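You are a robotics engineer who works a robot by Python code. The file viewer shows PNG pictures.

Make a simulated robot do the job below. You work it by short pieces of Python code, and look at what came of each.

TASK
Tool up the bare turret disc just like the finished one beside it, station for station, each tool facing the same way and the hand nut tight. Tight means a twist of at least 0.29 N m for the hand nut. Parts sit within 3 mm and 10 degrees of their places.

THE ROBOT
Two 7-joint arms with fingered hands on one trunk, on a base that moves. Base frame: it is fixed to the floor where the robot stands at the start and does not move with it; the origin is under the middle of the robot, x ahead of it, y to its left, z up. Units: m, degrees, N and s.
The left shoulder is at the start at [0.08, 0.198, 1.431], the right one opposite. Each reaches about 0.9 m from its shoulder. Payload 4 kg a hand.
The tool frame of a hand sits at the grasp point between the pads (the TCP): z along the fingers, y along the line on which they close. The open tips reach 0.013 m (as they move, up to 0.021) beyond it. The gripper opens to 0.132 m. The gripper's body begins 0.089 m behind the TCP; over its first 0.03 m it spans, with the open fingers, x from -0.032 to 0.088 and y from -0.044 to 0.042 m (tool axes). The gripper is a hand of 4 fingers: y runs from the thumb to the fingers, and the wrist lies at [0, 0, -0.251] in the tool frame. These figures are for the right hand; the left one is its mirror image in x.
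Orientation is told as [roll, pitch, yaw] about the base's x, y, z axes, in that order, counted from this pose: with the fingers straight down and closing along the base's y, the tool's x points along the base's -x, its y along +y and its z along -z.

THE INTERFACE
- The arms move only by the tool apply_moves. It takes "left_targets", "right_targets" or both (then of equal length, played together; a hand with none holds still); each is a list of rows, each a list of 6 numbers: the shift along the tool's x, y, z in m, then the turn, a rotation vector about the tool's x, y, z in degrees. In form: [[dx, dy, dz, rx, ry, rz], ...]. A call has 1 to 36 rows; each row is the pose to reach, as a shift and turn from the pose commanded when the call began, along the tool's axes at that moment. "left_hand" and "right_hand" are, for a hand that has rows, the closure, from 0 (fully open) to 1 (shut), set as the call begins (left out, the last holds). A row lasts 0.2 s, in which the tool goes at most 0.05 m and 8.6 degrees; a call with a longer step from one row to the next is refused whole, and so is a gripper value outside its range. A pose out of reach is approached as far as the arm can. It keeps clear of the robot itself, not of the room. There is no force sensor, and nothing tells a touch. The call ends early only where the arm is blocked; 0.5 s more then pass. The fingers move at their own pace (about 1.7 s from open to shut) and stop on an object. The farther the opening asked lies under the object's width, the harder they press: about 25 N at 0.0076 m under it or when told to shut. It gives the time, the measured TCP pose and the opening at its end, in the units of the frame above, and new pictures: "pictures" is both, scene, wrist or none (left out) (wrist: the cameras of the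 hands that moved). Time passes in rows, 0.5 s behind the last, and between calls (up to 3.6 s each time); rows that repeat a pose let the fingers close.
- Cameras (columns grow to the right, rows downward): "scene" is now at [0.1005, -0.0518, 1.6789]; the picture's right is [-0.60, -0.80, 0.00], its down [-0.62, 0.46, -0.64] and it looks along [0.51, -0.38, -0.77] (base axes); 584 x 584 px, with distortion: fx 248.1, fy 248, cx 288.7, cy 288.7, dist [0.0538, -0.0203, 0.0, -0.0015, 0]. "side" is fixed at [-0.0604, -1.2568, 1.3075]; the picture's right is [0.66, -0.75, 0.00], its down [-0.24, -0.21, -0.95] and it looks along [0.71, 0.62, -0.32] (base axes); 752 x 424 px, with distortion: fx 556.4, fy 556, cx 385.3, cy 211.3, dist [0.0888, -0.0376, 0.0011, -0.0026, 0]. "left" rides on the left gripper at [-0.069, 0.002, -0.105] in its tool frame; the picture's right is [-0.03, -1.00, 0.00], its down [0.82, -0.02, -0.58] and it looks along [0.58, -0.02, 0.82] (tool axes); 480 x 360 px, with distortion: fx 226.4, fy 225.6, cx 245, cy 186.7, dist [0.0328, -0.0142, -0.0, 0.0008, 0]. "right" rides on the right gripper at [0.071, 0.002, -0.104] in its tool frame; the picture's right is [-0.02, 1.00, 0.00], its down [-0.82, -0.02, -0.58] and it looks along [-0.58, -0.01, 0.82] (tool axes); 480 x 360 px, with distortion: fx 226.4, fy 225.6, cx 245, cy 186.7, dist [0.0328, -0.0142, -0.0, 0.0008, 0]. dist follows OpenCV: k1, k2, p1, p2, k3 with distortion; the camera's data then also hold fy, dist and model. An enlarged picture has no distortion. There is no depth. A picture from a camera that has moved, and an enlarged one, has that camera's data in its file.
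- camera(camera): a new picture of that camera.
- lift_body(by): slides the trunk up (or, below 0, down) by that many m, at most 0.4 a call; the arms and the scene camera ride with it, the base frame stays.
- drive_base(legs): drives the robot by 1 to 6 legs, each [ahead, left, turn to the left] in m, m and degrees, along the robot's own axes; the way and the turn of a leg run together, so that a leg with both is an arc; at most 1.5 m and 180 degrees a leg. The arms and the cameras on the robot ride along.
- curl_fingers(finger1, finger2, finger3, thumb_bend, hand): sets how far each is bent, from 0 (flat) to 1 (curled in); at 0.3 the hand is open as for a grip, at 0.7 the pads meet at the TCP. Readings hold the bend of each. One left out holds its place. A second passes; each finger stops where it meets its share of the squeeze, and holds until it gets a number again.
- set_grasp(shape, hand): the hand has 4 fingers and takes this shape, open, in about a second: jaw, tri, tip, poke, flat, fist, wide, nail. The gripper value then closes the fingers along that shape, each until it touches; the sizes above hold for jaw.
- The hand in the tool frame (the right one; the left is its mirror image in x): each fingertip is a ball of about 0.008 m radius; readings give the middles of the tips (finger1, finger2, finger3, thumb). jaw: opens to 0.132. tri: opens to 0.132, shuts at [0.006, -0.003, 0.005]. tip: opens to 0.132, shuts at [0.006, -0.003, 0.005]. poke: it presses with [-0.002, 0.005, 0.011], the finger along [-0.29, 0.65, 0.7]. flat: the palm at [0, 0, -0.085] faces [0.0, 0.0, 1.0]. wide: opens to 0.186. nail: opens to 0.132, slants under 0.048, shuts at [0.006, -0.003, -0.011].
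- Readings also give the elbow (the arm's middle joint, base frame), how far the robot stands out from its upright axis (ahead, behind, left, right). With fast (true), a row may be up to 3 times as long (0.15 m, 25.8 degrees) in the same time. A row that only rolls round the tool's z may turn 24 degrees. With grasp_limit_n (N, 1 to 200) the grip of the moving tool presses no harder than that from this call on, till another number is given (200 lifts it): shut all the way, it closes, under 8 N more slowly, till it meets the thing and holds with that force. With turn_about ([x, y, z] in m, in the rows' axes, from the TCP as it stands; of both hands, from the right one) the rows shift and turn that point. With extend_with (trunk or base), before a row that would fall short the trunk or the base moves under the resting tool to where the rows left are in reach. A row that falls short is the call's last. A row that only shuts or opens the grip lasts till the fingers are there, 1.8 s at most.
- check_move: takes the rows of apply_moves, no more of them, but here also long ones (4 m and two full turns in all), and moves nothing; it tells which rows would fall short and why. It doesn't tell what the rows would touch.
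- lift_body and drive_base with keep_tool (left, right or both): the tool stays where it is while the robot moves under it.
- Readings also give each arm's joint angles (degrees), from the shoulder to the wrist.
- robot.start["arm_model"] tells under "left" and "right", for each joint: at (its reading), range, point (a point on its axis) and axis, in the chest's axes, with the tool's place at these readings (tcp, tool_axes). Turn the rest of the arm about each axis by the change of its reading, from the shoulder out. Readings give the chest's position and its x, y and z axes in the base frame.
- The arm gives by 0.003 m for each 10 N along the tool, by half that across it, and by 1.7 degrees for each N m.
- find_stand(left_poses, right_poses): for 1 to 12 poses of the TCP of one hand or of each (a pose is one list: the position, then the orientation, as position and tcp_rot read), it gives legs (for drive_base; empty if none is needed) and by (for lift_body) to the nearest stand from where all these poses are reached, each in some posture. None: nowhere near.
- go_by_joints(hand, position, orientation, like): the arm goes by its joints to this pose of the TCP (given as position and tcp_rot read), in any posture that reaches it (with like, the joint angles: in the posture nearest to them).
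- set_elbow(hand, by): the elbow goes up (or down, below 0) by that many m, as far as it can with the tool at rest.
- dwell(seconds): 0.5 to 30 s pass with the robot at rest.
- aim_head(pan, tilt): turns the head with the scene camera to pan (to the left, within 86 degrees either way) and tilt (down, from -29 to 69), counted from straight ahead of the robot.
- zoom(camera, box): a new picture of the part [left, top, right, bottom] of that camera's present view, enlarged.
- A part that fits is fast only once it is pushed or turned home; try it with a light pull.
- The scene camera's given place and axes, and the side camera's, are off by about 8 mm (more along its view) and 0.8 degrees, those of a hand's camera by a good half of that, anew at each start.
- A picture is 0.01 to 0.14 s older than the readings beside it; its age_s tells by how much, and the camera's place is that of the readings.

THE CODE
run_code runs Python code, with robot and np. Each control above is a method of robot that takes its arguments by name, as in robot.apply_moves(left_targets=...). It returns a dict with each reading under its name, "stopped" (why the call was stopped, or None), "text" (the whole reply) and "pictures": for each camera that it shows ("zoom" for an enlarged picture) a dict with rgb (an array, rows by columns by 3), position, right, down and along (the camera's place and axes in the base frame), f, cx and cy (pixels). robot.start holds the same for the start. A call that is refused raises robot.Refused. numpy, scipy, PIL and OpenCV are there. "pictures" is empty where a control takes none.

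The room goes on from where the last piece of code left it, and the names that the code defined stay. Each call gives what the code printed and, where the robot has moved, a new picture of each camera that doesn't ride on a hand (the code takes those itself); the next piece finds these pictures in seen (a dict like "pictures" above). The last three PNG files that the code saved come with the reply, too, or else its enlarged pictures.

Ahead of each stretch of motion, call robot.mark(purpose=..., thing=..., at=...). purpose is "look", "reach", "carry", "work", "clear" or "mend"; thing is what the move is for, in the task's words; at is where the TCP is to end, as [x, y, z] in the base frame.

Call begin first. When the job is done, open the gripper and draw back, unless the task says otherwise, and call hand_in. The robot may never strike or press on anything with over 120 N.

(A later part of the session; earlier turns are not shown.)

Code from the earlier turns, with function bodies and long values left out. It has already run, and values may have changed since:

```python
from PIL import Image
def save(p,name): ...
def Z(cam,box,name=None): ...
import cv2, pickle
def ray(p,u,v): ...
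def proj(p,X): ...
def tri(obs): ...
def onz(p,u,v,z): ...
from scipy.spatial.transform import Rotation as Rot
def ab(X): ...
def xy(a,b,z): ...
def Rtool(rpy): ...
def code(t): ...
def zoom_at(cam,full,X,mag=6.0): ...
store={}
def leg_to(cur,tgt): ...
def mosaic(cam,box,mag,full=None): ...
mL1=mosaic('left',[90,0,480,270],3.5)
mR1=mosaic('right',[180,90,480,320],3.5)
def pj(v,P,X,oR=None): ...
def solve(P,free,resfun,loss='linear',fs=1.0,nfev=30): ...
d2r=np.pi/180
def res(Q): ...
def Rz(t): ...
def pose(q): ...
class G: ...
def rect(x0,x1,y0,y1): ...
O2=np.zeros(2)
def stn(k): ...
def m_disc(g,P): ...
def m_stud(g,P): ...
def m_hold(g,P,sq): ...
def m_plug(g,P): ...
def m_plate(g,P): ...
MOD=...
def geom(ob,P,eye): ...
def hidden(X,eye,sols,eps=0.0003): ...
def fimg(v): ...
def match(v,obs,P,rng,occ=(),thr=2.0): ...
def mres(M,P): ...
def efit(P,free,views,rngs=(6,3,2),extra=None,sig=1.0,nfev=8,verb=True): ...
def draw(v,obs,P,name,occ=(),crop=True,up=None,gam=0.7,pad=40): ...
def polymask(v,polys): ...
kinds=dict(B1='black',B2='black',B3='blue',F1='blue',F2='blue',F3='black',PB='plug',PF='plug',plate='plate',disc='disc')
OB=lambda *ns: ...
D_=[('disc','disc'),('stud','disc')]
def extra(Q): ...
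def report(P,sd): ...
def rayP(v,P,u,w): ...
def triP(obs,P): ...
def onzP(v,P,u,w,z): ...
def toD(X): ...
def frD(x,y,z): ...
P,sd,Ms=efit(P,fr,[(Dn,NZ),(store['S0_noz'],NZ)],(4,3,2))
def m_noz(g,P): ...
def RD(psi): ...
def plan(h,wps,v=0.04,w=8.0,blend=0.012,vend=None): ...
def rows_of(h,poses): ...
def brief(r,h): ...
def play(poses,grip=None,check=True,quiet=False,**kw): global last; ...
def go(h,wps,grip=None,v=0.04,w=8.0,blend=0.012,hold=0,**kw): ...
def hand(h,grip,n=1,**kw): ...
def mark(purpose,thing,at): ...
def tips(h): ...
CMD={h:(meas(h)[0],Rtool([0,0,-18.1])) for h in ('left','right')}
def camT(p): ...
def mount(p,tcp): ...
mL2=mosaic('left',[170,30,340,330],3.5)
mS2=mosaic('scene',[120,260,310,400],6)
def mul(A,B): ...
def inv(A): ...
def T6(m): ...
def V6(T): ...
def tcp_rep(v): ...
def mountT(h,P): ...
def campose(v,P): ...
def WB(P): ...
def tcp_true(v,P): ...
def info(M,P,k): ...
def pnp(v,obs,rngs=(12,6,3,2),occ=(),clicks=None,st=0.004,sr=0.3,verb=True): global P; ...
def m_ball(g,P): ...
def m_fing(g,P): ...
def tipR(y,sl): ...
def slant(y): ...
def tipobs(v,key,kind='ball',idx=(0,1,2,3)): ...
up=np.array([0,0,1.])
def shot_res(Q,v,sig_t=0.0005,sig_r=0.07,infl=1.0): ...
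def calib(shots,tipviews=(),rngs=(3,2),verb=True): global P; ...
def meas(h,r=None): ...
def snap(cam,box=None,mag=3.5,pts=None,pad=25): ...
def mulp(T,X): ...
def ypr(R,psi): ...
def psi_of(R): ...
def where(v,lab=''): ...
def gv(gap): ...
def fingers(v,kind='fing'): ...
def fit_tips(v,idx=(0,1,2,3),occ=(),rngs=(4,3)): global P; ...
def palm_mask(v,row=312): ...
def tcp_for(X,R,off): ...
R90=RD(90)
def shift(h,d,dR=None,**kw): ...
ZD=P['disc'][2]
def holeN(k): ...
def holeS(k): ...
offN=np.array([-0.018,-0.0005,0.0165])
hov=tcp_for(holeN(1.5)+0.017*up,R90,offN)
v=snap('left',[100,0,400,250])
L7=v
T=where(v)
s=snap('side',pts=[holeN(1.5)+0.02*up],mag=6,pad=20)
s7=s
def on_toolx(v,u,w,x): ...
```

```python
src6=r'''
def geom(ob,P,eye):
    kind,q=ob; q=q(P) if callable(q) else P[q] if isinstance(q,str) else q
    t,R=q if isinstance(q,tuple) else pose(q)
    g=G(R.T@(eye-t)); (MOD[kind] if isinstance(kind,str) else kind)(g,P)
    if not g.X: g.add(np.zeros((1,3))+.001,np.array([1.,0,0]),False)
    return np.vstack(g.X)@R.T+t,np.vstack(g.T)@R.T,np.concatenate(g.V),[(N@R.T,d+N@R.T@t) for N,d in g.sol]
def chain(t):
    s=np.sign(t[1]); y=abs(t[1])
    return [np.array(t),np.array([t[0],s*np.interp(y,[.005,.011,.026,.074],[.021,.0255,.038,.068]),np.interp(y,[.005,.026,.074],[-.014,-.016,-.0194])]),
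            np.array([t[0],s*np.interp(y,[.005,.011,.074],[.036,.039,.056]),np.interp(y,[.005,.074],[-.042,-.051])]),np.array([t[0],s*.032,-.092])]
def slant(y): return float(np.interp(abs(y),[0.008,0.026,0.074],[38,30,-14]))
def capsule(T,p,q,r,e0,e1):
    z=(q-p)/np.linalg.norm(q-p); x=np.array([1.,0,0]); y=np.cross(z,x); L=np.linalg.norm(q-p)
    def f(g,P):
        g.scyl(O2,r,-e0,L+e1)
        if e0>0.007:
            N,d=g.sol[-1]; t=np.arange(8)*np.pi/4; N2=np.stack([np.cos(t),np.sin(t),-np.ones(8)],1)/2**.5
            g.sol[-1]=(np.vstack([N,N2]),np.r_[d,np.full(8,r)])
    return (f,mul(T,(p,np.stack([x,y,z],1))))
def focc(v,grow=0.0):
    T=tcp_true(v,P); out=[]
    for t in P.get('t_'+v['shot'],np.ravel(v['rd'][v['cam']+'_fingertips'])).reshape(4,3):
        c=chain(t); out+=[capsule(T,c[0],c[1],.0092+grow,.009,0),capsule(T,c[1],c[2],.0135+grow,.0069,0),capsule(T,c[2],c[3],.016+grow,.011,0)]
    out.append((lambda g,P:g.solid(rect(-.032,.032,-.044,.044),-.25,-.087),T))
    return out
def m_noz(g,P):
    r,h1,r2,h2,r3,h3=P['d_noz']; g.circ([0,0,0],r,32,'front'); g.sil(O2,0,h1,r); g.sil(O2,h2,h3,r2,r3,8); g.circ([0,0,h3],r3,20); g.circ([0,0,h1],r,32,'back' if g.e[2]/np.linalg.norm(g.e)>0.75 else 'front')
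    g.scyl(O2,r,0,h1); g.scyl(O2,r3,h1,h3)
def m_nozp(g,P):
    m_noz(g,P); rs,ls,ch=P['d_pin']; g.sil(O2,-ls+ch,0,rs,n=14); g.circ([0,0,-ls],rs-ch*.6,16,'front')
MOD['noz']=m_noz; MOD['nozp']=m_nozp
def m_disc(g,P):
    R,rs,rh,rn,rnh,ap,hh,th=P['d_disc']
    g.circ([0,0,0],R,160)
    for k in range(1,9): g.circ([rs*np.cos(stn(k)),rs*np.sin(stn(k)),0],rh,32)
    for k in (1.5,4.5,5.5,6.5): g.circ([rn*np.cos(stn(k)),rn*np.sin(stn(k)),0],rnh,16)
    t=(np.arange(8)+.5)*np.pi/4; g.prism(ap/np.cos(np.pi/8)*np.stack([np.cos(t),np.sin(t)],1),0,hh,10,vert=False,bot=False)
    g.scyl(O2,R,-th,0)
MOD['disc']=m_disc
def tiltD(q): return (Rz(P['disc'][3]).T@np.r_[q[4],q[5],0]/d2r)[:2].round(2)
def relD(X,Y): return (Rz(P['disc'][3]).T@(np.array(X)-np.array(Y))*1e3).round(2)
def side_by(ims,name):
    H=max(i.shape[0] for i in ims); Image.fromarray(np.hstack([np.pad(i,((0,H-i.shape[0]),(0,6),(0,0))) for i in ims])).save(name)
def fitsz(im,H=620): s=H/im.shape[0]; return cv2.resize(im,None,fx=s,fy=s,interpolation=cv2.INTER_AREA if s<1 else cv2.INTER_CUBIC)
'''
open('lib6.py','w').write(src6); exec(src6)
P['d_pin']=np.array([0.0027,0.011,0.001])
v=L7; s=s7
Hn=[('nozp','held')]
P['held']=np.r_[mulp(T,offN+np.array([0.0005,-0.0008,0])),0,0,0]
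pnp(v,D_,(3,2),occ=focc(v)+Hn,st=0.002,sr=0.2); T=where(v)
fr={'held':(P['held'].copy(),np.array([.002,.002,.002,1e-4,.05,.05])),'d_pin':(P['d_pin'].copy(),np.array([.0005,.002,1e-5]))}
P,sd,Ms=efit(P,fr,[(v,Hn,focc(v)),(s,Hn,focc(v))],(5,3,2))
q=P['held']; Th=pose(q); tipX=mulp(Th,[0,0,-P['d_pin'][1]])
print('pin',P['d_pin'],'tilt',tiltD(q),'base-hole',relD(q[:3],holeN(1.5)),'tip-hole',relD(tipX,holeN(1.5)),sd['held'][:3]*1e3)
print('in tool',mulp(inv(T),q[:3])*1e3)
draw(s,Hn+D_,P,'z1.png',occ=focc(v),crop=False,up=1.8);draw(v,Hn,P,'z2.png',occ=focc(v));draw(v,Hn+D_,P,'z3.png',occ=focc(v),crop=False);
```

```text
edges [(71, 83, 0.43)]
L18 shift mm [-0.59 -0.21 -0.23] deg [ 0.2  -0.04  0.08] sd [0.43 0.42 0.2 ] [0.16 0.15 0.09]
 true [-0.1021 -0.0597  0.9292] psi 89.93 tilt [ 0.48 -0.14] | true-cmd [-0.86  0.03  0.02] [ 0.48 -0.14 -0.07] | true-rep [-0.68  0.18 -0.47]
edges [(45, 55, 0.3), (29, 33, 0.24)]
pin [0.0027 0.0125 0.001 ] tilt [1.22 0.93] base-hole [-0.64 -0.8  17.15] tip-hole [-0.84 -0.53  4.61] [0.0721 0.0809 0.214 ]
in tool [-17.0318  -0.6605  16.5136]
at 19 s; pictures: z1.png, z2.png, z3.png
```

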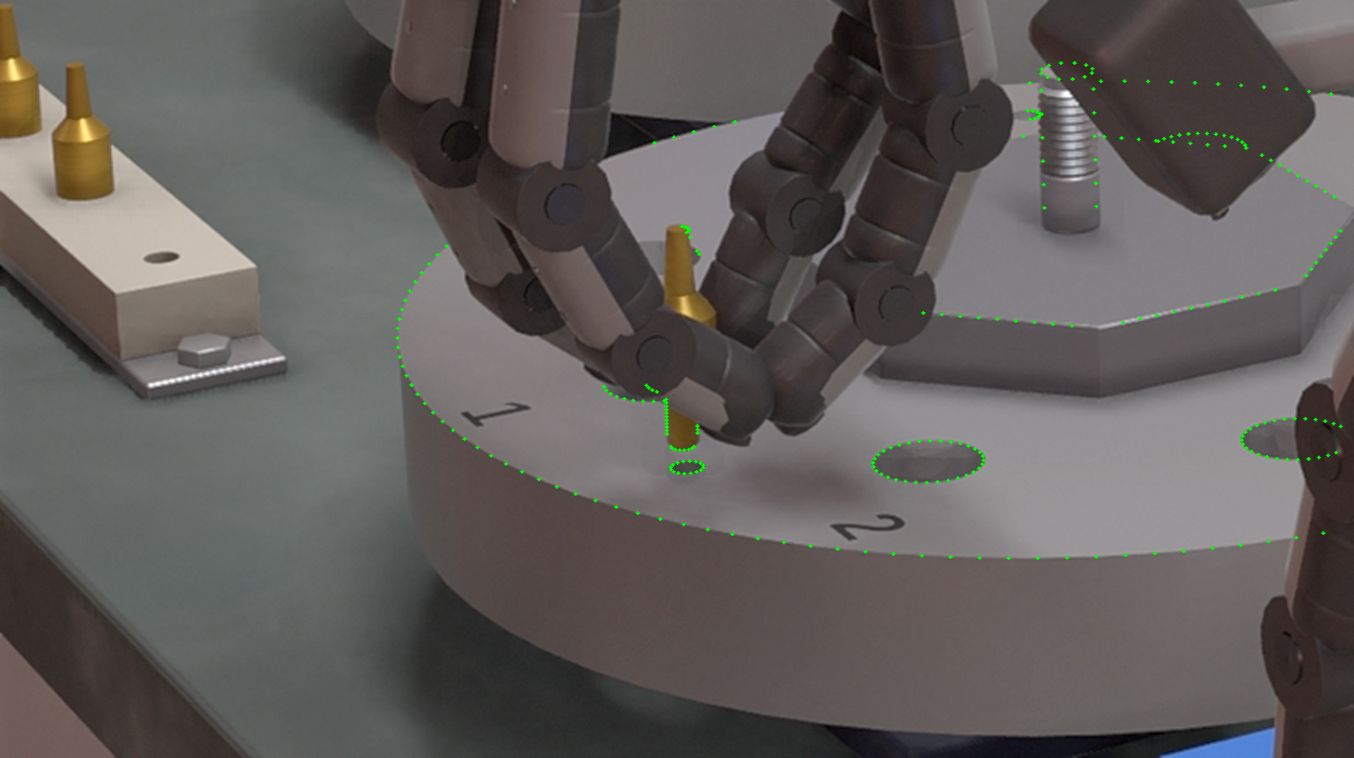

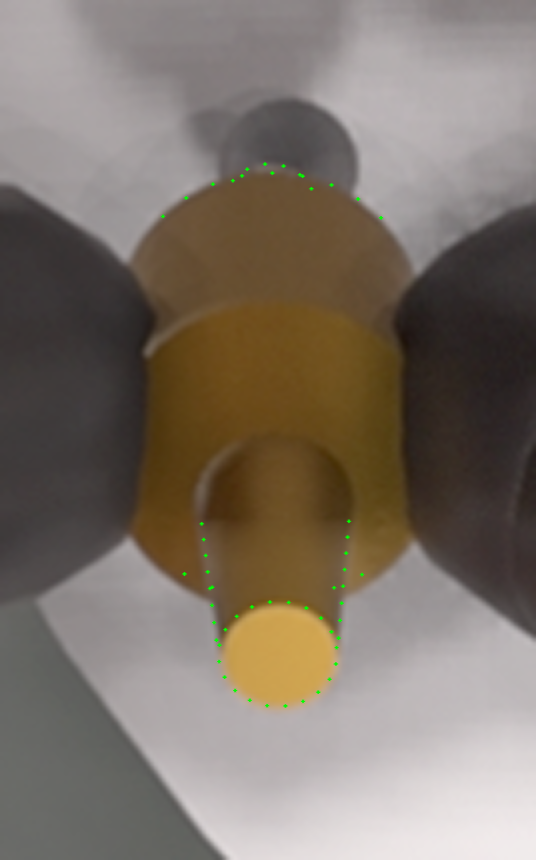

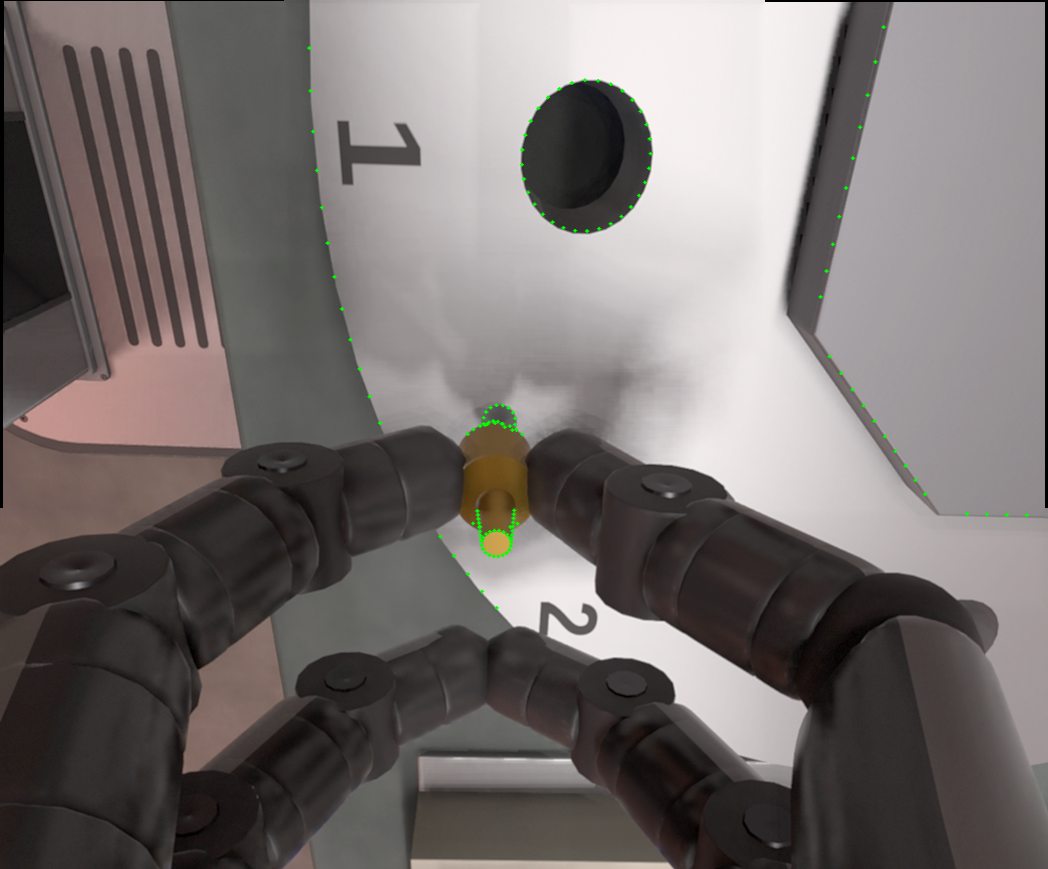

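```python
src7=r'''
def q_of(T):
    z=T[1][:,2]; ax=np.cross([0,0,1],z); n=np.linalg.norm(ax); rv=ax/n*np.arctan2(n,z[2]) if n>1e-9 else np.zeros(3)
    R=Rot.from_rotvec(-rv).as_matrix()@T[1]; return np.r_[T[0],np.arctan2(R[1,0],R[0,0]),rv[:2]]
INH={}
def side_mask(s):
    s['mask']=None
def look_held(h,kind,env,target,L,box=(100,0,400,250),side=True,sp=(.001,.001,.001,1e-4,.03,.03),rngs=(5,3,2),name='z1.png',prng=(8,4,2),sidepad=20,socc=(),mag=3.5,envocc=(),sr=0.1):
    """hand camera pose from the things in env, then the held part's pose; prints its offset from the target"""
    global P
    v=snap(h,list(box),mag); v['T0']=campose(v,P); v['T0']=(v['T0'][0]+BIAS[h],v['T0'][1]); Hn=[(kind,'held')]
    P['held']=q_of(mul(tcp_true(v,P),INH[h])); oc=focc(v,0.001)+[(kind,P['held'].copy())]+list(envocc)
    pnp2(v,env,prng,oc,sr=sr); T=where(v); BIAS[h]=v['T0'][0]-mul(WB(P),mul(v['rep'],T6(P['m_'+h])))[0]
    P['held']=q_of(mul(T,INH[h])); vs=[(v,Hn,focc(v)+list(env)+list(envocc))]; s=None
    if side:
        s=snap('side',pts=[P['held'][:3]],mag=6,pad=sidepad); vs.append((s,Hn,focc(v,-0.001)+list(env)+list(socc)))
    P,sd,Ms=efit(P,{'held':(P['held'].copy(),np.array(sp))},vs,rngs)
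    q=P['held']; Th=pose(q); old=INH[h]; INH[h]=mul(inv(T),Th); tip=mulp(Th,[0,0,-L])
    print('held: yaw %.2f'%((np.degrees(q[3]-P['disc'][3])+180)%360-180),'tilt',tiltD(q),'base-target',relD(q[:3],target),'tip-target',relD(tip,target),'sd',(sd['held'][:3]*1e3).round(2),(sd['held'][3:]/d2r).round(2))
    print('in tool',(INH[h][0]*1e3).round(2),'moved',((INH[h][0]-old[0])*1e3).round(2))
    ims=[fitsz(draw(v,Hn,P,None,occ=vs[0][2],pad=60))]
    if side: ims.append(fitsz(draw(s,Hn,P,None,occ=vs[1][2],pad=70)))
    side_by(ims,name); LV[h]=v; LV['side']=s
    return T,Th,tip
def pnp2(v,obs,rngs,occ,st=0.0015,sr=0.1):
    global P
    k='c_'+v['shot']; P[k]=np.zeros(6); To=v['T0']
    P,sd,Ms=efit(P,{k:(0,np.array([st]*3+[sr*d2r]*3))},[(v,obs,occ)],rngs)
    v['H']=info(Ms[0],P,k); v['T0']=campose(v,P); dd=P.pop(k); v['env']=obs; v['occ']=occ
    print(v['shot'],'shift',relD(v['T0'][0],To[0]),'deg',(dd[3:]/d2r).round(2),'sd',(sd[k][:3]*1e3).round(2))
def show_env(h,name='z2.png'): v=LV[h]; draw(v,v['env'],P,name,occ=v['occ'],crop=False)
'''
open('lib7.py','w').write(src7); exec(src7)
BIAS=dict(left=np.array([-0.0008,0.0,-0.0007]),right=np.zeros(3)); LV={}
INH['left']=mul(inv(T),pose(P['held']))
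shift('left',[0.00085,0.00055,-0.0036],v=0.004)
T,Th,tip=look_held('left','nozp',D_,holeN(1.5),0.0125)
```

```text
t 19.3 left at [-0.1019 -0.0603  0.9263] err mm [-1.5 -1.1  0.7] deg [ 0.2 -0.1 -0.2] gap 0.007 j [-35.1, -25.1, 34.9, 98.0, 127.2, 138.0, -17.0] trunk 1.4321  
edges [(78, 79, 0.32)]
L20 shift [ 0.59 -0.02  0.32] deg [-0.02 -0.02  0.04] sd [0.23 0.22 0.12]
 true [-0.1016 -0.0596  0.9251] psi 89.97 tilt [ 0.3  -0.11] | true-cmd [-1.28 -0.4  -0.51] [ 0.3  -0.11 -0.03] | true-rep [-0.22 -0.29 -0.36]
edges [(50, 55, 0.3), (40, 47, 0.23)]
held: yaw 17.54 tilt [1.34 1.16] base-target [-0.3  -0.93 12.41] tip-target [-0.56 -0.63 -0.09] sd [0.07 0.07 0.12] [0.01 0.18 0.17]
in tool [-16.83  -0.59  17.07] moved [0.2  0.07 0.56]
at 19 s; pictures: scene, side, z1.png
```

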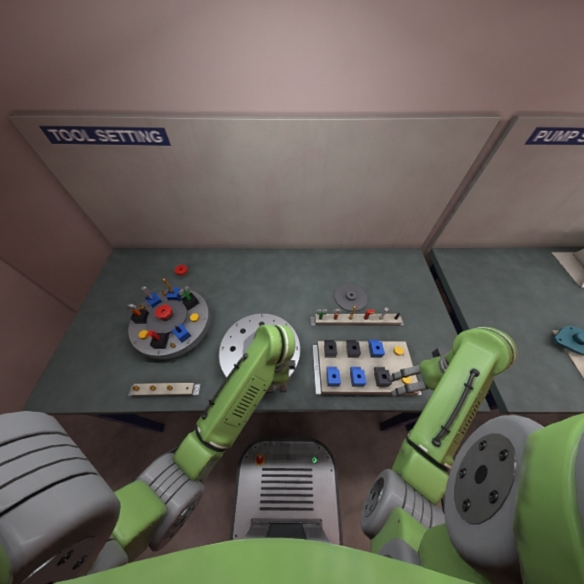

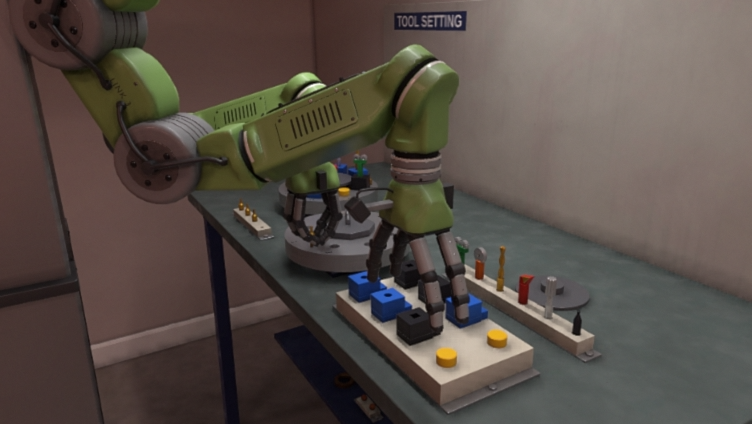

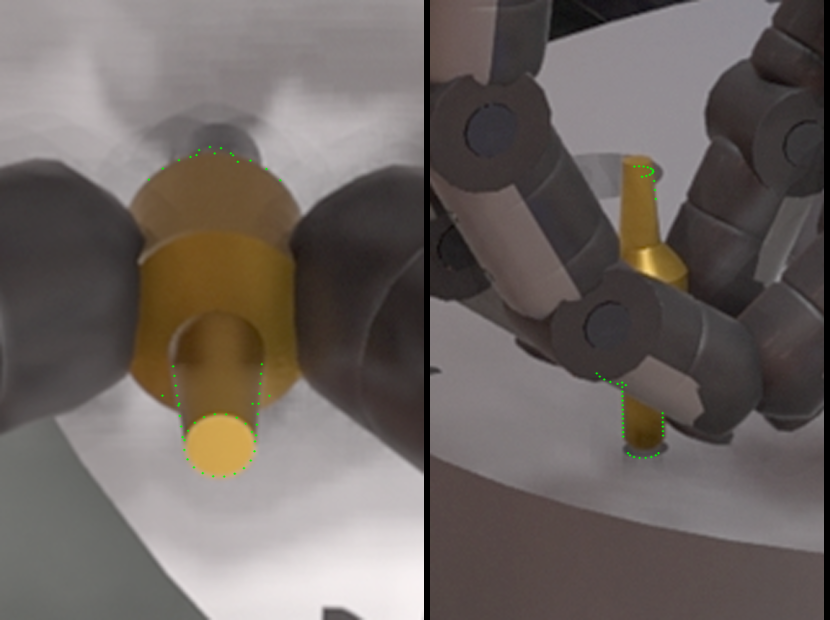

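```python
src8=r'''
def chroma(v,gain=1.0):
    """a copy of the view whose edges are those of colour, not of brightness"""
    w=dict(v); im=cv2.GaussianBlur(v['rgb'].astype(np.float32),(0,0),0.8); w['fl']=(im/(im.sum(2,keepdims=True)+25)*500*gain).astype(np.float32); return w
def fit_held(h,kind,v,s,env,target,L,sp,rngs,name='z1.png',chv=False,chs=True,socc=(),envocc=(),extra_views=()):
    global P
    T=tcp_true(v,P); Hn=[(kind,'held')]; P['held']=q_of(mul(T,INH[h])); vs=[(chroma(v) if chv else v,Hn,focc(v)+list(env)+list(envocc))]
    if s is not None: vs.append((chroma(s) if chs else s,Hn,focc(v,-0.002)+list(env)+list(socc)))
    for e in extra_views: vs.append((e,Hn,focc(v)+list(env)))
    P,sd,Ms=efit(P,{'held':(P['held'].copy(),np.array(sp))},vs,rngs)
    q=P['held']; Th=pose(q); old=INH[h]; INH[h]=mul(inv(T),Th); tip=mulp(Th,[0,0,-L])
    print('held: yaw %.2f'%((np.degrees(q[3]-P['disc'][3])+180)%360-180),'tilt',tiltD(q),'base-target',relD(q[:3],target),'tip-target',relD(tip,target),'sd',(sd['held'][:3]*1e3).round(2),(sd['held'][3:]/d2r).round(2))
    print('in tool',(INH[h][0]*1e3).round(2),'moved',((INH[h][0]-old[0])*1e3).round(2))
    side_by([fitsz(draw(w[0],Hn,P,None,occ=w[2],pad=60)) for w in vs],name)
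    return T,Th,tip
def look_env(h,env,box=(100,0,400,250),held=None,prng=(8,4,2),mag=3.5,envocc=(),sr=0.1,st=0.0015):
    v=snap(h,list(box),mag); v['T0']=campose(v,P); v['T0']=(v['T0'][0]+BIAS[h],v['T0'][1])
    oc=focc(v,0.001)+list(envocc)
    if held: oc.append((held,mul(tcp_true(v,P),INH[h])))
    pnp2(v,env,prng,oc,sr=sr,st=st); T=where(v); BIAS[h]=v['T0'][0]-mul(WB(P),mul(v['rep'],T6(P['m_'+h])))[0]; LV[h]=v
    return v,T
def look_held(h,kind,env,target,L,box=(100,0,400,250),side=True,sp=(.001,.001,.001,1e-4,.03,.03),rngs=(5,3,2),name='z1.png',prng=(8,4,2),sidepad=20,socc=(),mag=3.5,envocc=(),sr=0.1,chv=False,chs=True):
    v,T=look_env(h,env,box,kind,prng,mag,envocc,sr)
    s=snap('side',pts=[mul(T,INH[h])[0]],mag=6,pad=sidepad) if side else None; LV['side']=s
    return fit_held(h,kind,v,s,env,target,L,sp,rngs,name,chv,chs,socc,envocc)
def closeup(v,X,obs=(),half=0.012,size=600,gam=0.7,occ=()):
    o,R=campose(v,P); u=pj(v,P,X)[0]; r=half/((X-o)@R[:,2])*v['f']; s=size/(2*r)
    M=np.array([[s,0,size/2-s*u[0]],[0,s,size/2-s*u[1]]]); im=cv2.warpAffine(((v['rgb']/255.)**gam*255).astype(np.uint8),M,(size,size),flags=cv2.INTER_CUBIC)
    if obs:
        for p in match(v,obs,P,2,occ)['allu']: cv2.circle(im,tuple(((M@np.r_[p,1])*16).astype(int).tolist()),20,(0,255,0),-1,cv2.LINE_AA,4)
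    return im
'''
open('lib8.py','w').write(src8); exec(src8)
v=LV['left']; s=LV['side']
INH['left']=(INH['left'][0]-np.array([0.0002,0,0.0012]),INH['left'][1])
T,Th,tip=fit_held('left','nozp',v,s,D_,holeN(1.5),0.0125,(.001,.001,.001,1e-4,.03,.03),(4,3,2))
side_by([closeup(v,holeN(1.5),Hn+D_,0.008),closeup(s,holeN(1.5),Hn+D_,0.008)],'z2.png')
```

```text
edges [(51, 56, 0.45), (43, 56, 0.39)]
held: yaw 17.54 tilt [0.84 0.78] base-target [-0.15 -0.56 13.61] tip-target [-0.32 -0.37  1.12] sd [0.09 0.08 0.09] [0.01 0.19 0.2 ]
in tool [-17.21  -0.75  15.87] moved [-0.18 -0.15 -0.01]
at 19 s; pictures: z1.png, z2.png
```

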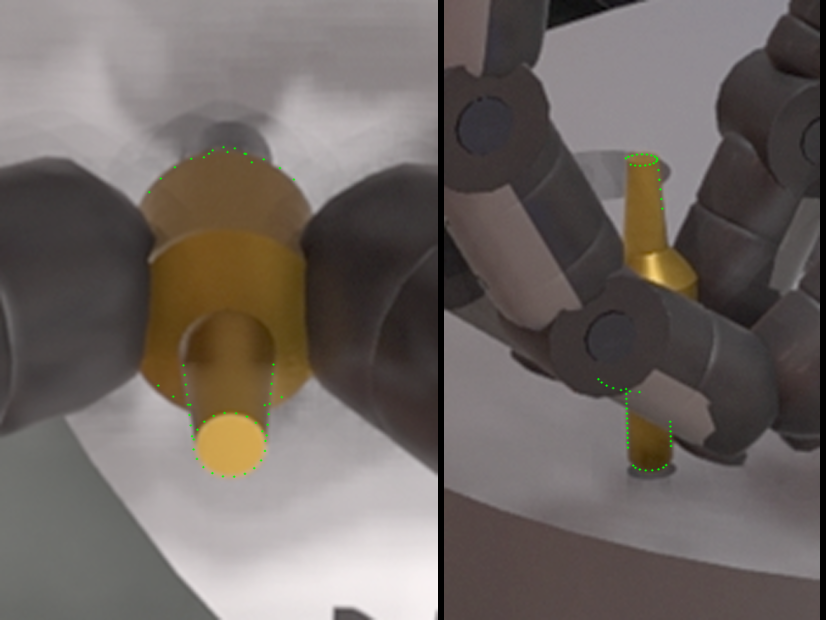

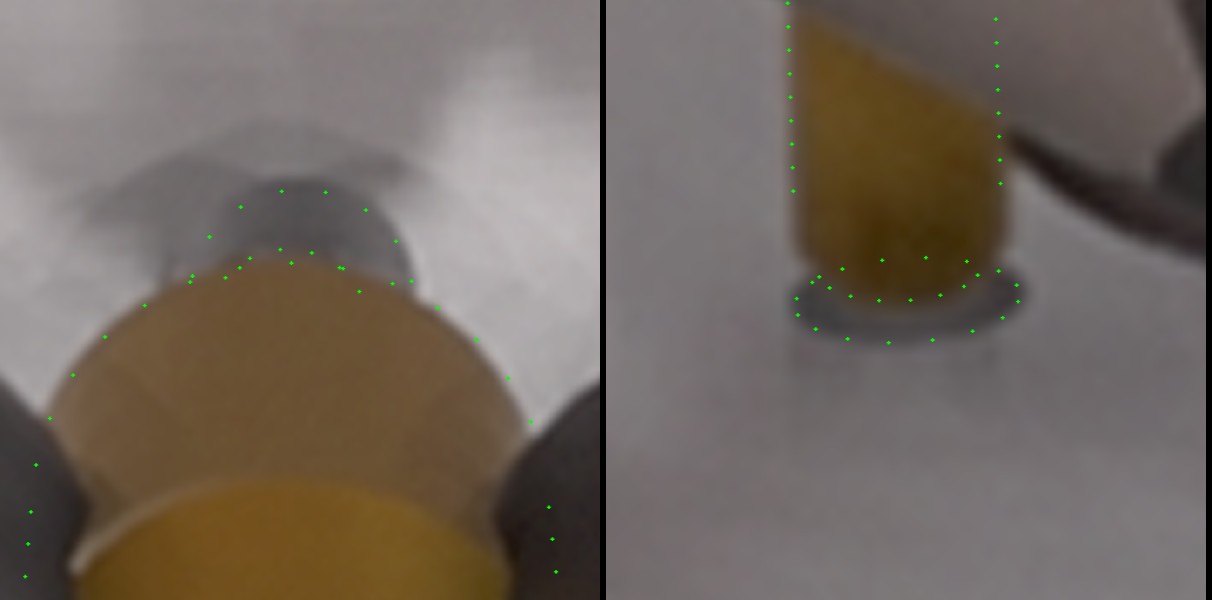

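```python
shift('left',[0.00035,0.00055,-0.007],v=0.003)
T,Th,tip=look_held('left','noz',D_,holeN(1.5),0.0125)
```

```text
t 20.4 left at [-0.1003 -0.0606  0.9202] err mm [-0.3 -2.   1.6] deg [ 0.3 -0.2 -0.1] gap 0.0072 j [-35.0, -24.7, 33.8, 98.0, 128.2, 136.4, -16.0] trunk 1.4321  
edges [(66, 66, 0.34)]
L22 shift [-0.8  -0.67  0.23] deg [ 0.   -0.08  0.13] sd [0.23 0.21 0.13]
 true [-0.1013 -0.0586  0.9197] psi 90.05 tilt [ 0.34 -0.17] | true-cmd [-1.25  0.03  1.07] [ 0.34 -0.17  0.05] | true-rep [-1.15 -0.92 -0.15]
edges [(47, 50, 0.29), (21, 30, 0.51)]
held: yaw 17.62 tilt [0.84 0.84] base-target [0.01 0.4  8.71] tip-target [-0.17  0.59 -3.79] sd [0.13 0.1  0.13] [0.01 0.21 0.29]
in tool [-17.19  -0.53  15.37] moved [ 0.02  0.22 -0.5 ]
at 20 s; pictures: scene, side, z1.png
```

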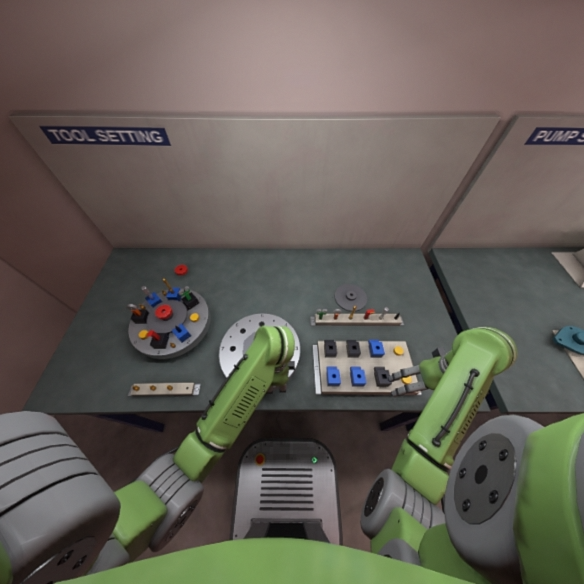

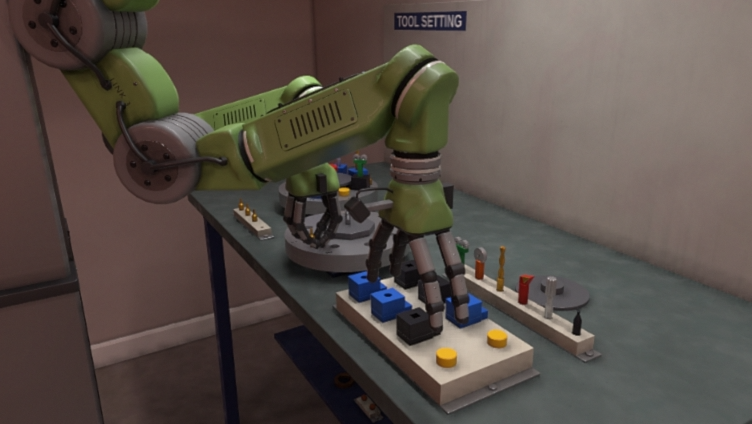

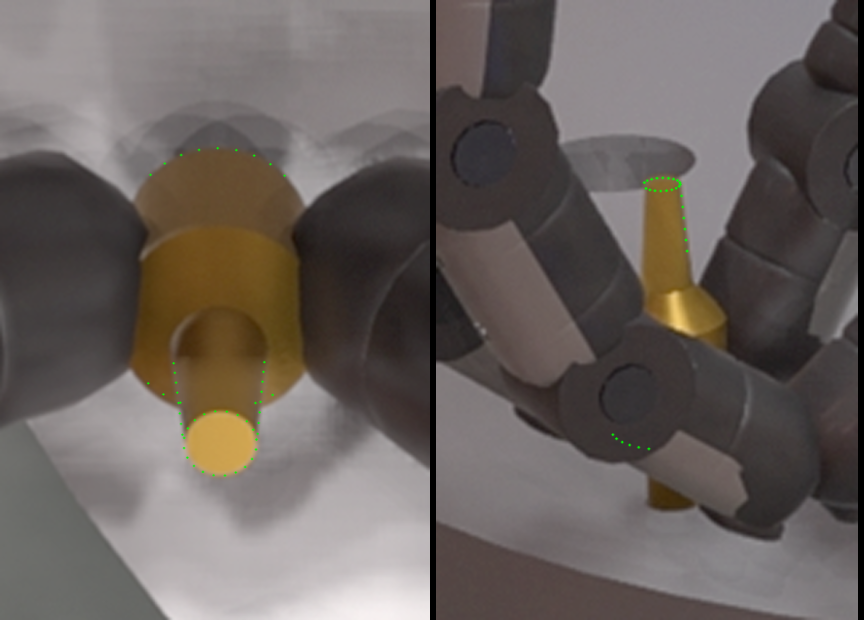

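```python
shift('left',[0.0001,-0.0003,-0.0105],v=0.004)
T,Th,tip=look_held('left','noz',D_,holeN(1.5),0.0125); tips('left')
```

```text
t 21.6 left at [-0.1015 -0.0587  0.9118] err mm [-1.6  0.2  3.7] deg [ 0.4 -0.3  0. ] gap 0.0076 j [-35.0, -23.9, 32.1, 97.5, 129.7, 134.1, -14.4] trunk 1.4328  
edges [(72, 72, 0.33)]
L24 shift [0.78 2.17 0.81] deg [-0.01  0.03 -0.03] sd [0.2  0.19 0.11]
 true [-0.101  -0.0585  0.9108] psi 90.04 tilt [ 0.51 -0.35] | true-cmd [-1.08  0.44  2.68] [ 0.51 -0.35  0.05] | true-rep [-0.12  1.22  0.67]
edges [(46, 51, 0.34), (22, 29, 0.39)]
held: yaw 17.62 tilt [1.07 1.53] base-target [0.08 0.42 0.65] tip-target [ -0.26   0.66 -11.84] sd [0.11 0.08 0.13] [0.01 0.2  0.26]
in tool [-17.05  -0.28  14.58] moved [ 0.14  0.25 -0.78]
tip [0.69, 0.71, 0.71, 0.67] [[-18.5, 10.9, 4.3], [18.4, 5.1, 4.0], [17.9, -4.9, 3.7], [-18.2, -11.9, 4.7]]
at 22 s; pictures: scene, side, z1.png
```

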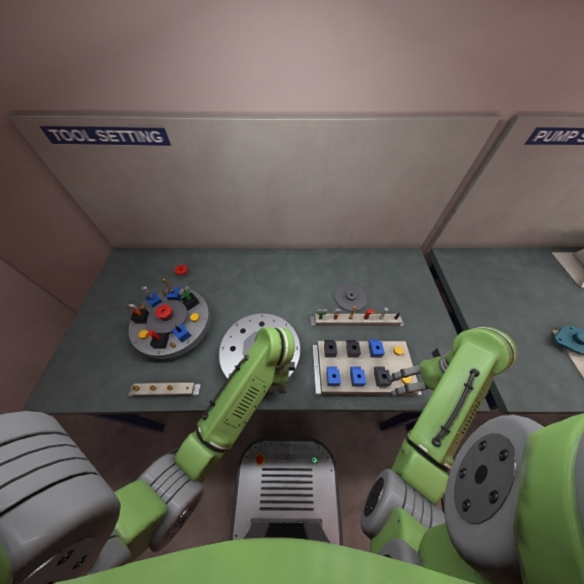

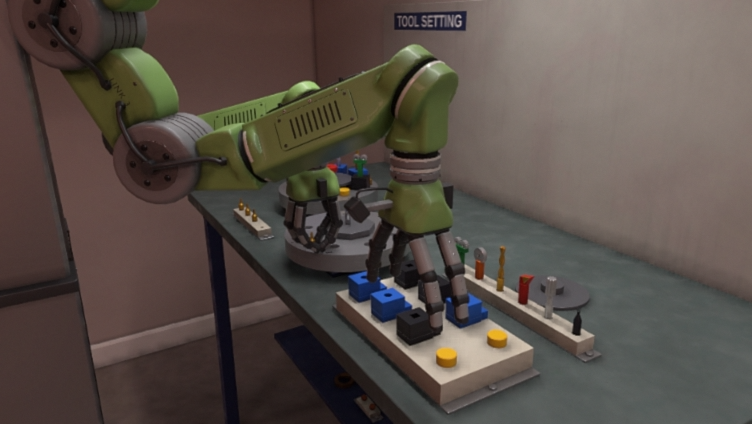

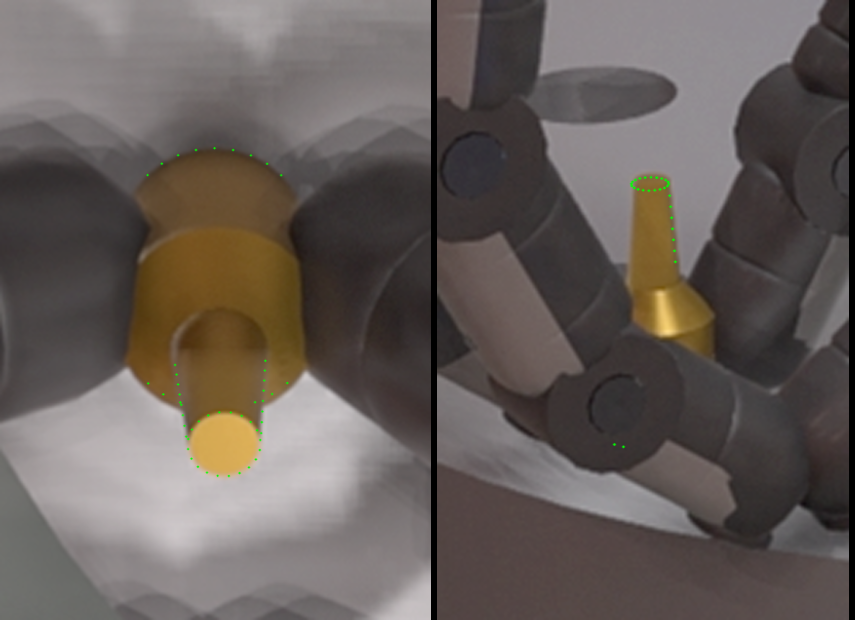

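```python
shift('left',[0,-0.0002,-0.0016],v=0.004)
T,Th,tip=look_held('left','noz',D_,holeN(1.5),0.0125)
```

```text
t 22.1 left at [-0.1014 -0.059   0.9115] err mm [-1.5  0.1  5. ] deg [ 0.4 -0.3  0.1] gap 0.008 j [-35.0, -23.8, 32.0, 97.4, 129.7, 133.9, -14.1] trunk 1.433  
edges [(64, 64, 0.28)]
L26 shift [-0.19 -0.88 -1.33] deg [-0.02 -0.02  0.01] sd [0.21 0.19 0.12]
 true [-0.1009 -0.0588  0.9105] psi 90.10 tilt [ 0.44 -0.3 ] | true-cmd [-1.    0.36  4.03] [ 0.44 -0.3   0.1 ] | true-rep [-0.42  0.32 -0.64]
edges [(46, 52, 0.37), (23, 29, 0.46)]
held: yaw 17.67 tilt [1.55 1.23] base-target [0.01 0.34 0.57] tip-target [ -0.26   0.67 -11.92] sd [0.11 0.09 0.13] [0.01 0.2  0.25]
in tool [-17.27  -0.17  14.4 ] moved [-0.22  0.11 -0.19]
at 22 s; pictures: scene, side, z1.png
```

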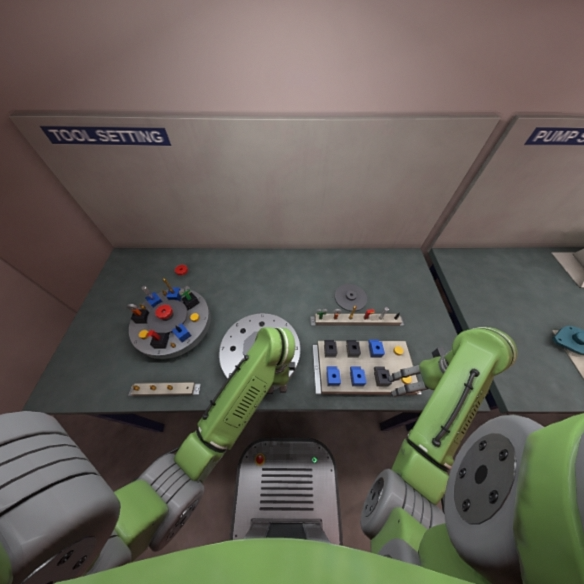

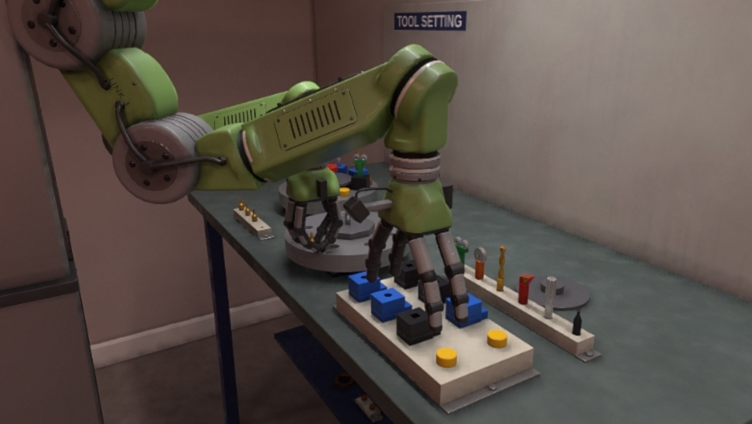

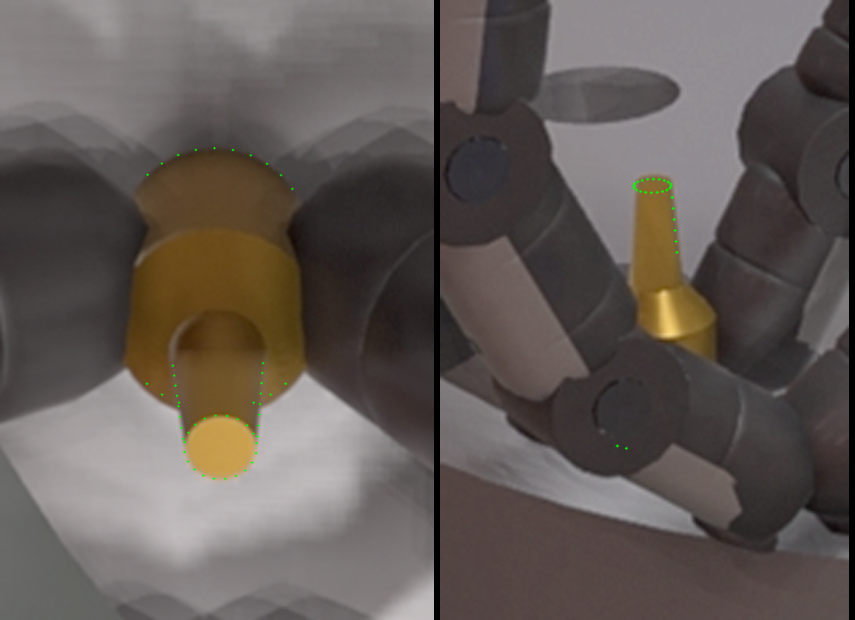

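```python
src9=r'''
def chain_plan(h,segs):
    """segs: list of (waypoints, kwargs) or int (hold rows); joined without stopping"""
    sv=CMD[h]; out=[]
    for sg in segs:
        if isinstance(sg,int): out+=[CMD[h]]*sg; continue
        if isinstance(sg,list): out+=sg; CMD[h]=sg[-1]; continue
        out+=plan(h,sg[0],**sg[1]); CMD[h]=out[-1]
    CMD[h]=sv; return out
def dD(x,y,z): return Rz(P['disc'][3])@np.array([x,y,z],float)
def line(h,d,steps,start=None):
    p,R=start or CMD[h]; return [(p+np.array(d)*s,R) for s in steps]
'''
open('lib9.py','w').write(src9); exec(src9)
P['n12']=np.r_[holeN(1.5),0]; kinds['n12']='noz'
offP=np.array([-0.018,-0.0006,0.0165])
g=tcp_for(P['N2'][:3],R90,offP)
p0,Rc=CMD['left']
mark('clear','coolant nozzle',p0+0.04*up)
play({'left':line('left',0.0035*up,[1,1])},{'left':gv(0.028)},check=False)
mark('reach','coolant nozzle',g)
p0,Rc=CMD['left']
go('left',[(p0+0.04*up,Rc),(frD(-0.058,0.03,0.952),Rc),(frD(-0.058,0.17,0.945),Rc),(g+0.045*up,Rc),(g+0.014*up,Rc)],v=0.04,blend=0.012)
v,T=look_env('left',OB('N2','N3'),(170,20,330,220),sr=0.07)
print('nozzle in tool',mulp(inv(T),P['N2'][:3])*1e3)
show_env('left','z1.png')
s=snap('side',pts=[holeN(1.5)],mag=6,pad=20)
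Q,sd,Ms=efit(P,{'n12':(P['n12'],np.array([1e-4,1e-4,.002,1e-4]))},[(s,OB('n12'))],(4,2)); print(relD(Q['n12'][:3],holeN(1.5)))
side_by([closeup(s,holeN(1.5)+0.014*up,OB('n12'),0.022),closeup(store['D_fin'],frD(0.109-0.1007,0.318-0.0417,ZD+0.014),(),0.022)],'z2.png')
```

```text
t 23.0 left at [-0.0996 -0.0587  0.9098] err mm [ 0.3  0.4 -0.2] deg [ 0.3 -0.1  0. ] gap 0.0145 j [-34.9, -24.0, 32.0, 97.5, 130.0, 133.9, -14.2] trunk 1.4324  
t 26.3 left at [-0.1127  0.2519  0.8874] err mm [-2.1 -0.   0.7] deg [ 0.2 -0.1 -0.1] gap 0.0283 j [32.0, -33.0, 38.7, 93.5, 137.3, 122.7, -74.0] trunk 1.4325  
edges [(110, 110, 0.62)]
L28 shift [ 1.11 -0.21  0.66] deg [ 0.02  0.02 -0.03] sd [0.14 0.16 0.16]
 true [-0.112   0.2521  0.8864] psi 90.01 tilt [ 0.31 -0.15] | true-cmd [-1.37  0.13 -0.23] [ 0.31 -0.15  0.01] | true-rep [ 0.78  0.2  -0.04]
nozzle in tool [-17.7009  -1.8894  30.3689]
edges [(67, 78, 0.62)]
[ 0.23 -0.1   0.09]
at 26 s; pictures: scene, side, z1.png, z2.png
```

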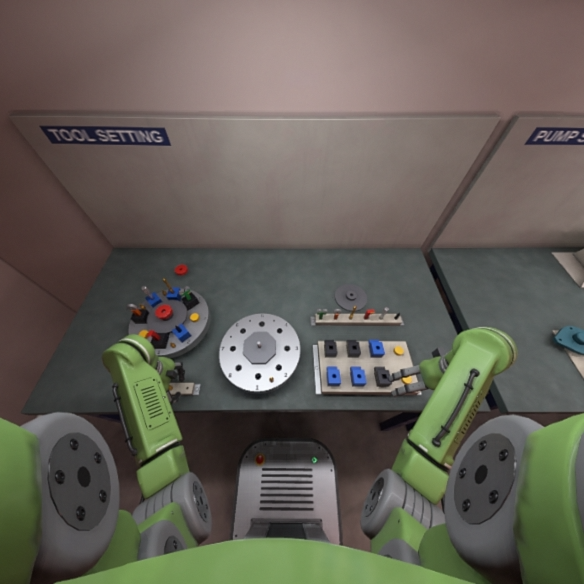

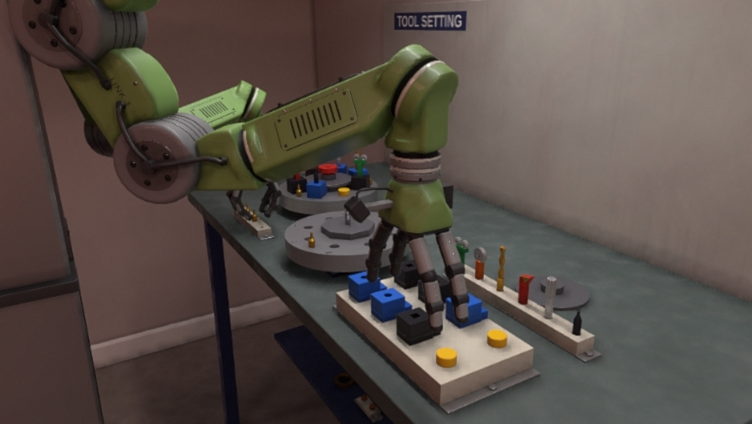

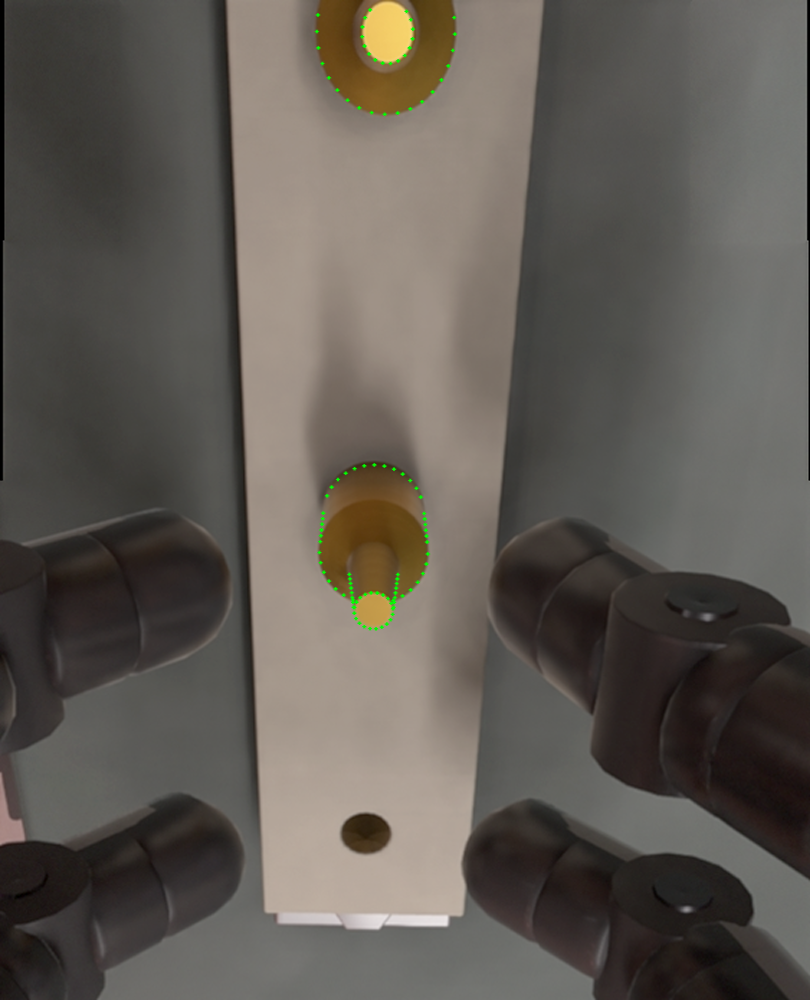

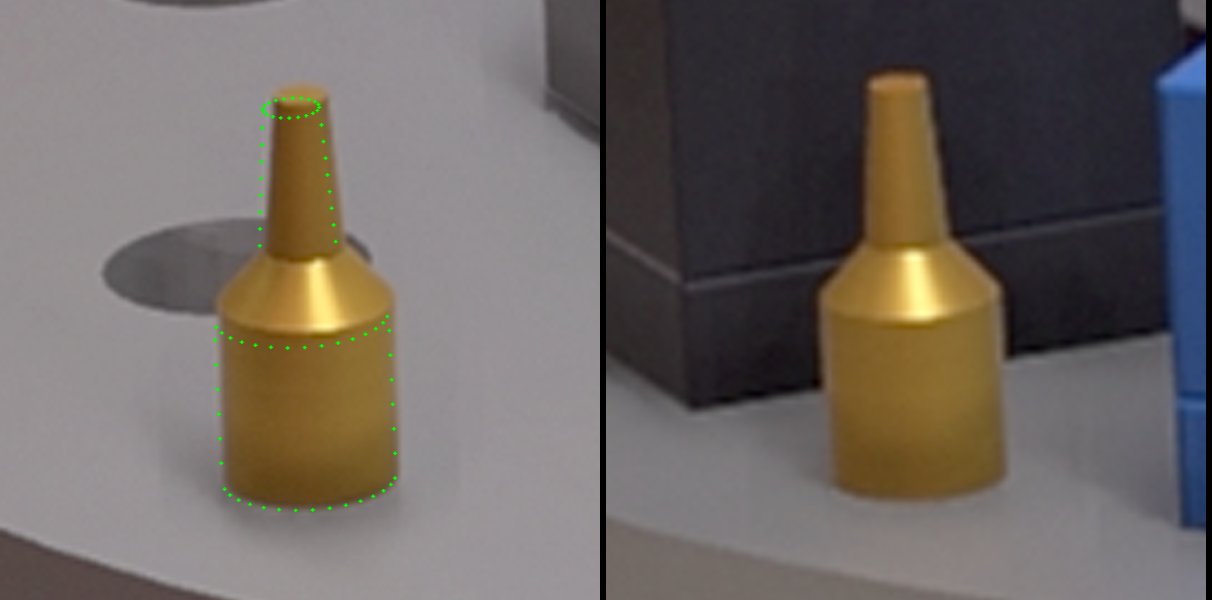

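```python
P['fin']=np.r_[frD(0.109,0.318,ZD),P['disc'][3]]
def onfin(k,r=0.088,dz=0.0,key='fin'):
    return lambda Q:mul(pose(Q[key]),pose([r*np.cos(stn(k)),r*np.sin(stn(k)),dz,stn(k)+np.pi]))
def m_rim(g,P):
    R,rs,rh,rn,rnh,ap,hh,th=P['d_disc']; g.circ([0,0,0],R,160); g.scyl(O2,R,-th,0)
MOD['rim']=m_rim
LAY={1:'black',2:'blue',3:'plug',4:'black',5:'blue',6:'blue',7:'black',8:'plug'}
FIN=[('rim','fin')]+[(LAY[k],onfin(k)) for k in LAY]
P['fplate']=np.r_[P['fin'][:2],ZD+0.014,0]; kinds['fplate']='plate'
fS2=dict(mS2); polymask(fS2,[[(0,400),(150,400),(245,545),(420,590),(420,840),(0,840)]])
fS0=dict(store['S0_fin']); 
Df=store['D_fin']
P,sd,Ms=efit(P,{'fin':(P['fin'].copy(),np.array([.004,.004,.002,.02]))},[(fS2,FIN,OB('fplate')),(Df,FIN,OB('fplate')+D_)],(6,3,2))
print(toD(P['fin'][:3]),np.degrees(P['fin'][3]-P['disc'][3]))
P['fn12']=np.r_[onfin(1.5,0.109)(P)[0],0]; kinds['fn12']='noz'
Q,sd,Ms=efit(P,{'fn12':(P['fn12'],np.array([1e-4,1e-4,.002,1e-4]))},[(Df,OB('fn12'))],(4,2)); print(relD(Q['fn12'][:3],P['fn12'][:3]))
draw(fS2,FIN+OB('fplate'),P,'z1.png');draw(Df,FIN+OB('fplate'),P,'z3.png')
side_by([closeup(s,holeN(1.5)+0.014*up,OB('n12'),0.022),closeup(Df,P['fn12'][:3]+0.014*up,OB('fn12'),0.022)],'z2.png')
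```

```text
edges [(585, 659, 0.26), (534, 648, 0.4)]
[0.1101 0.32   0.8956] -0.024532797106602642
edges [(78, 78, 0.48)]
[ 0.01 -0.    0.86]
at 26 s; pictures: z1.png, z3.png, z2.png
```

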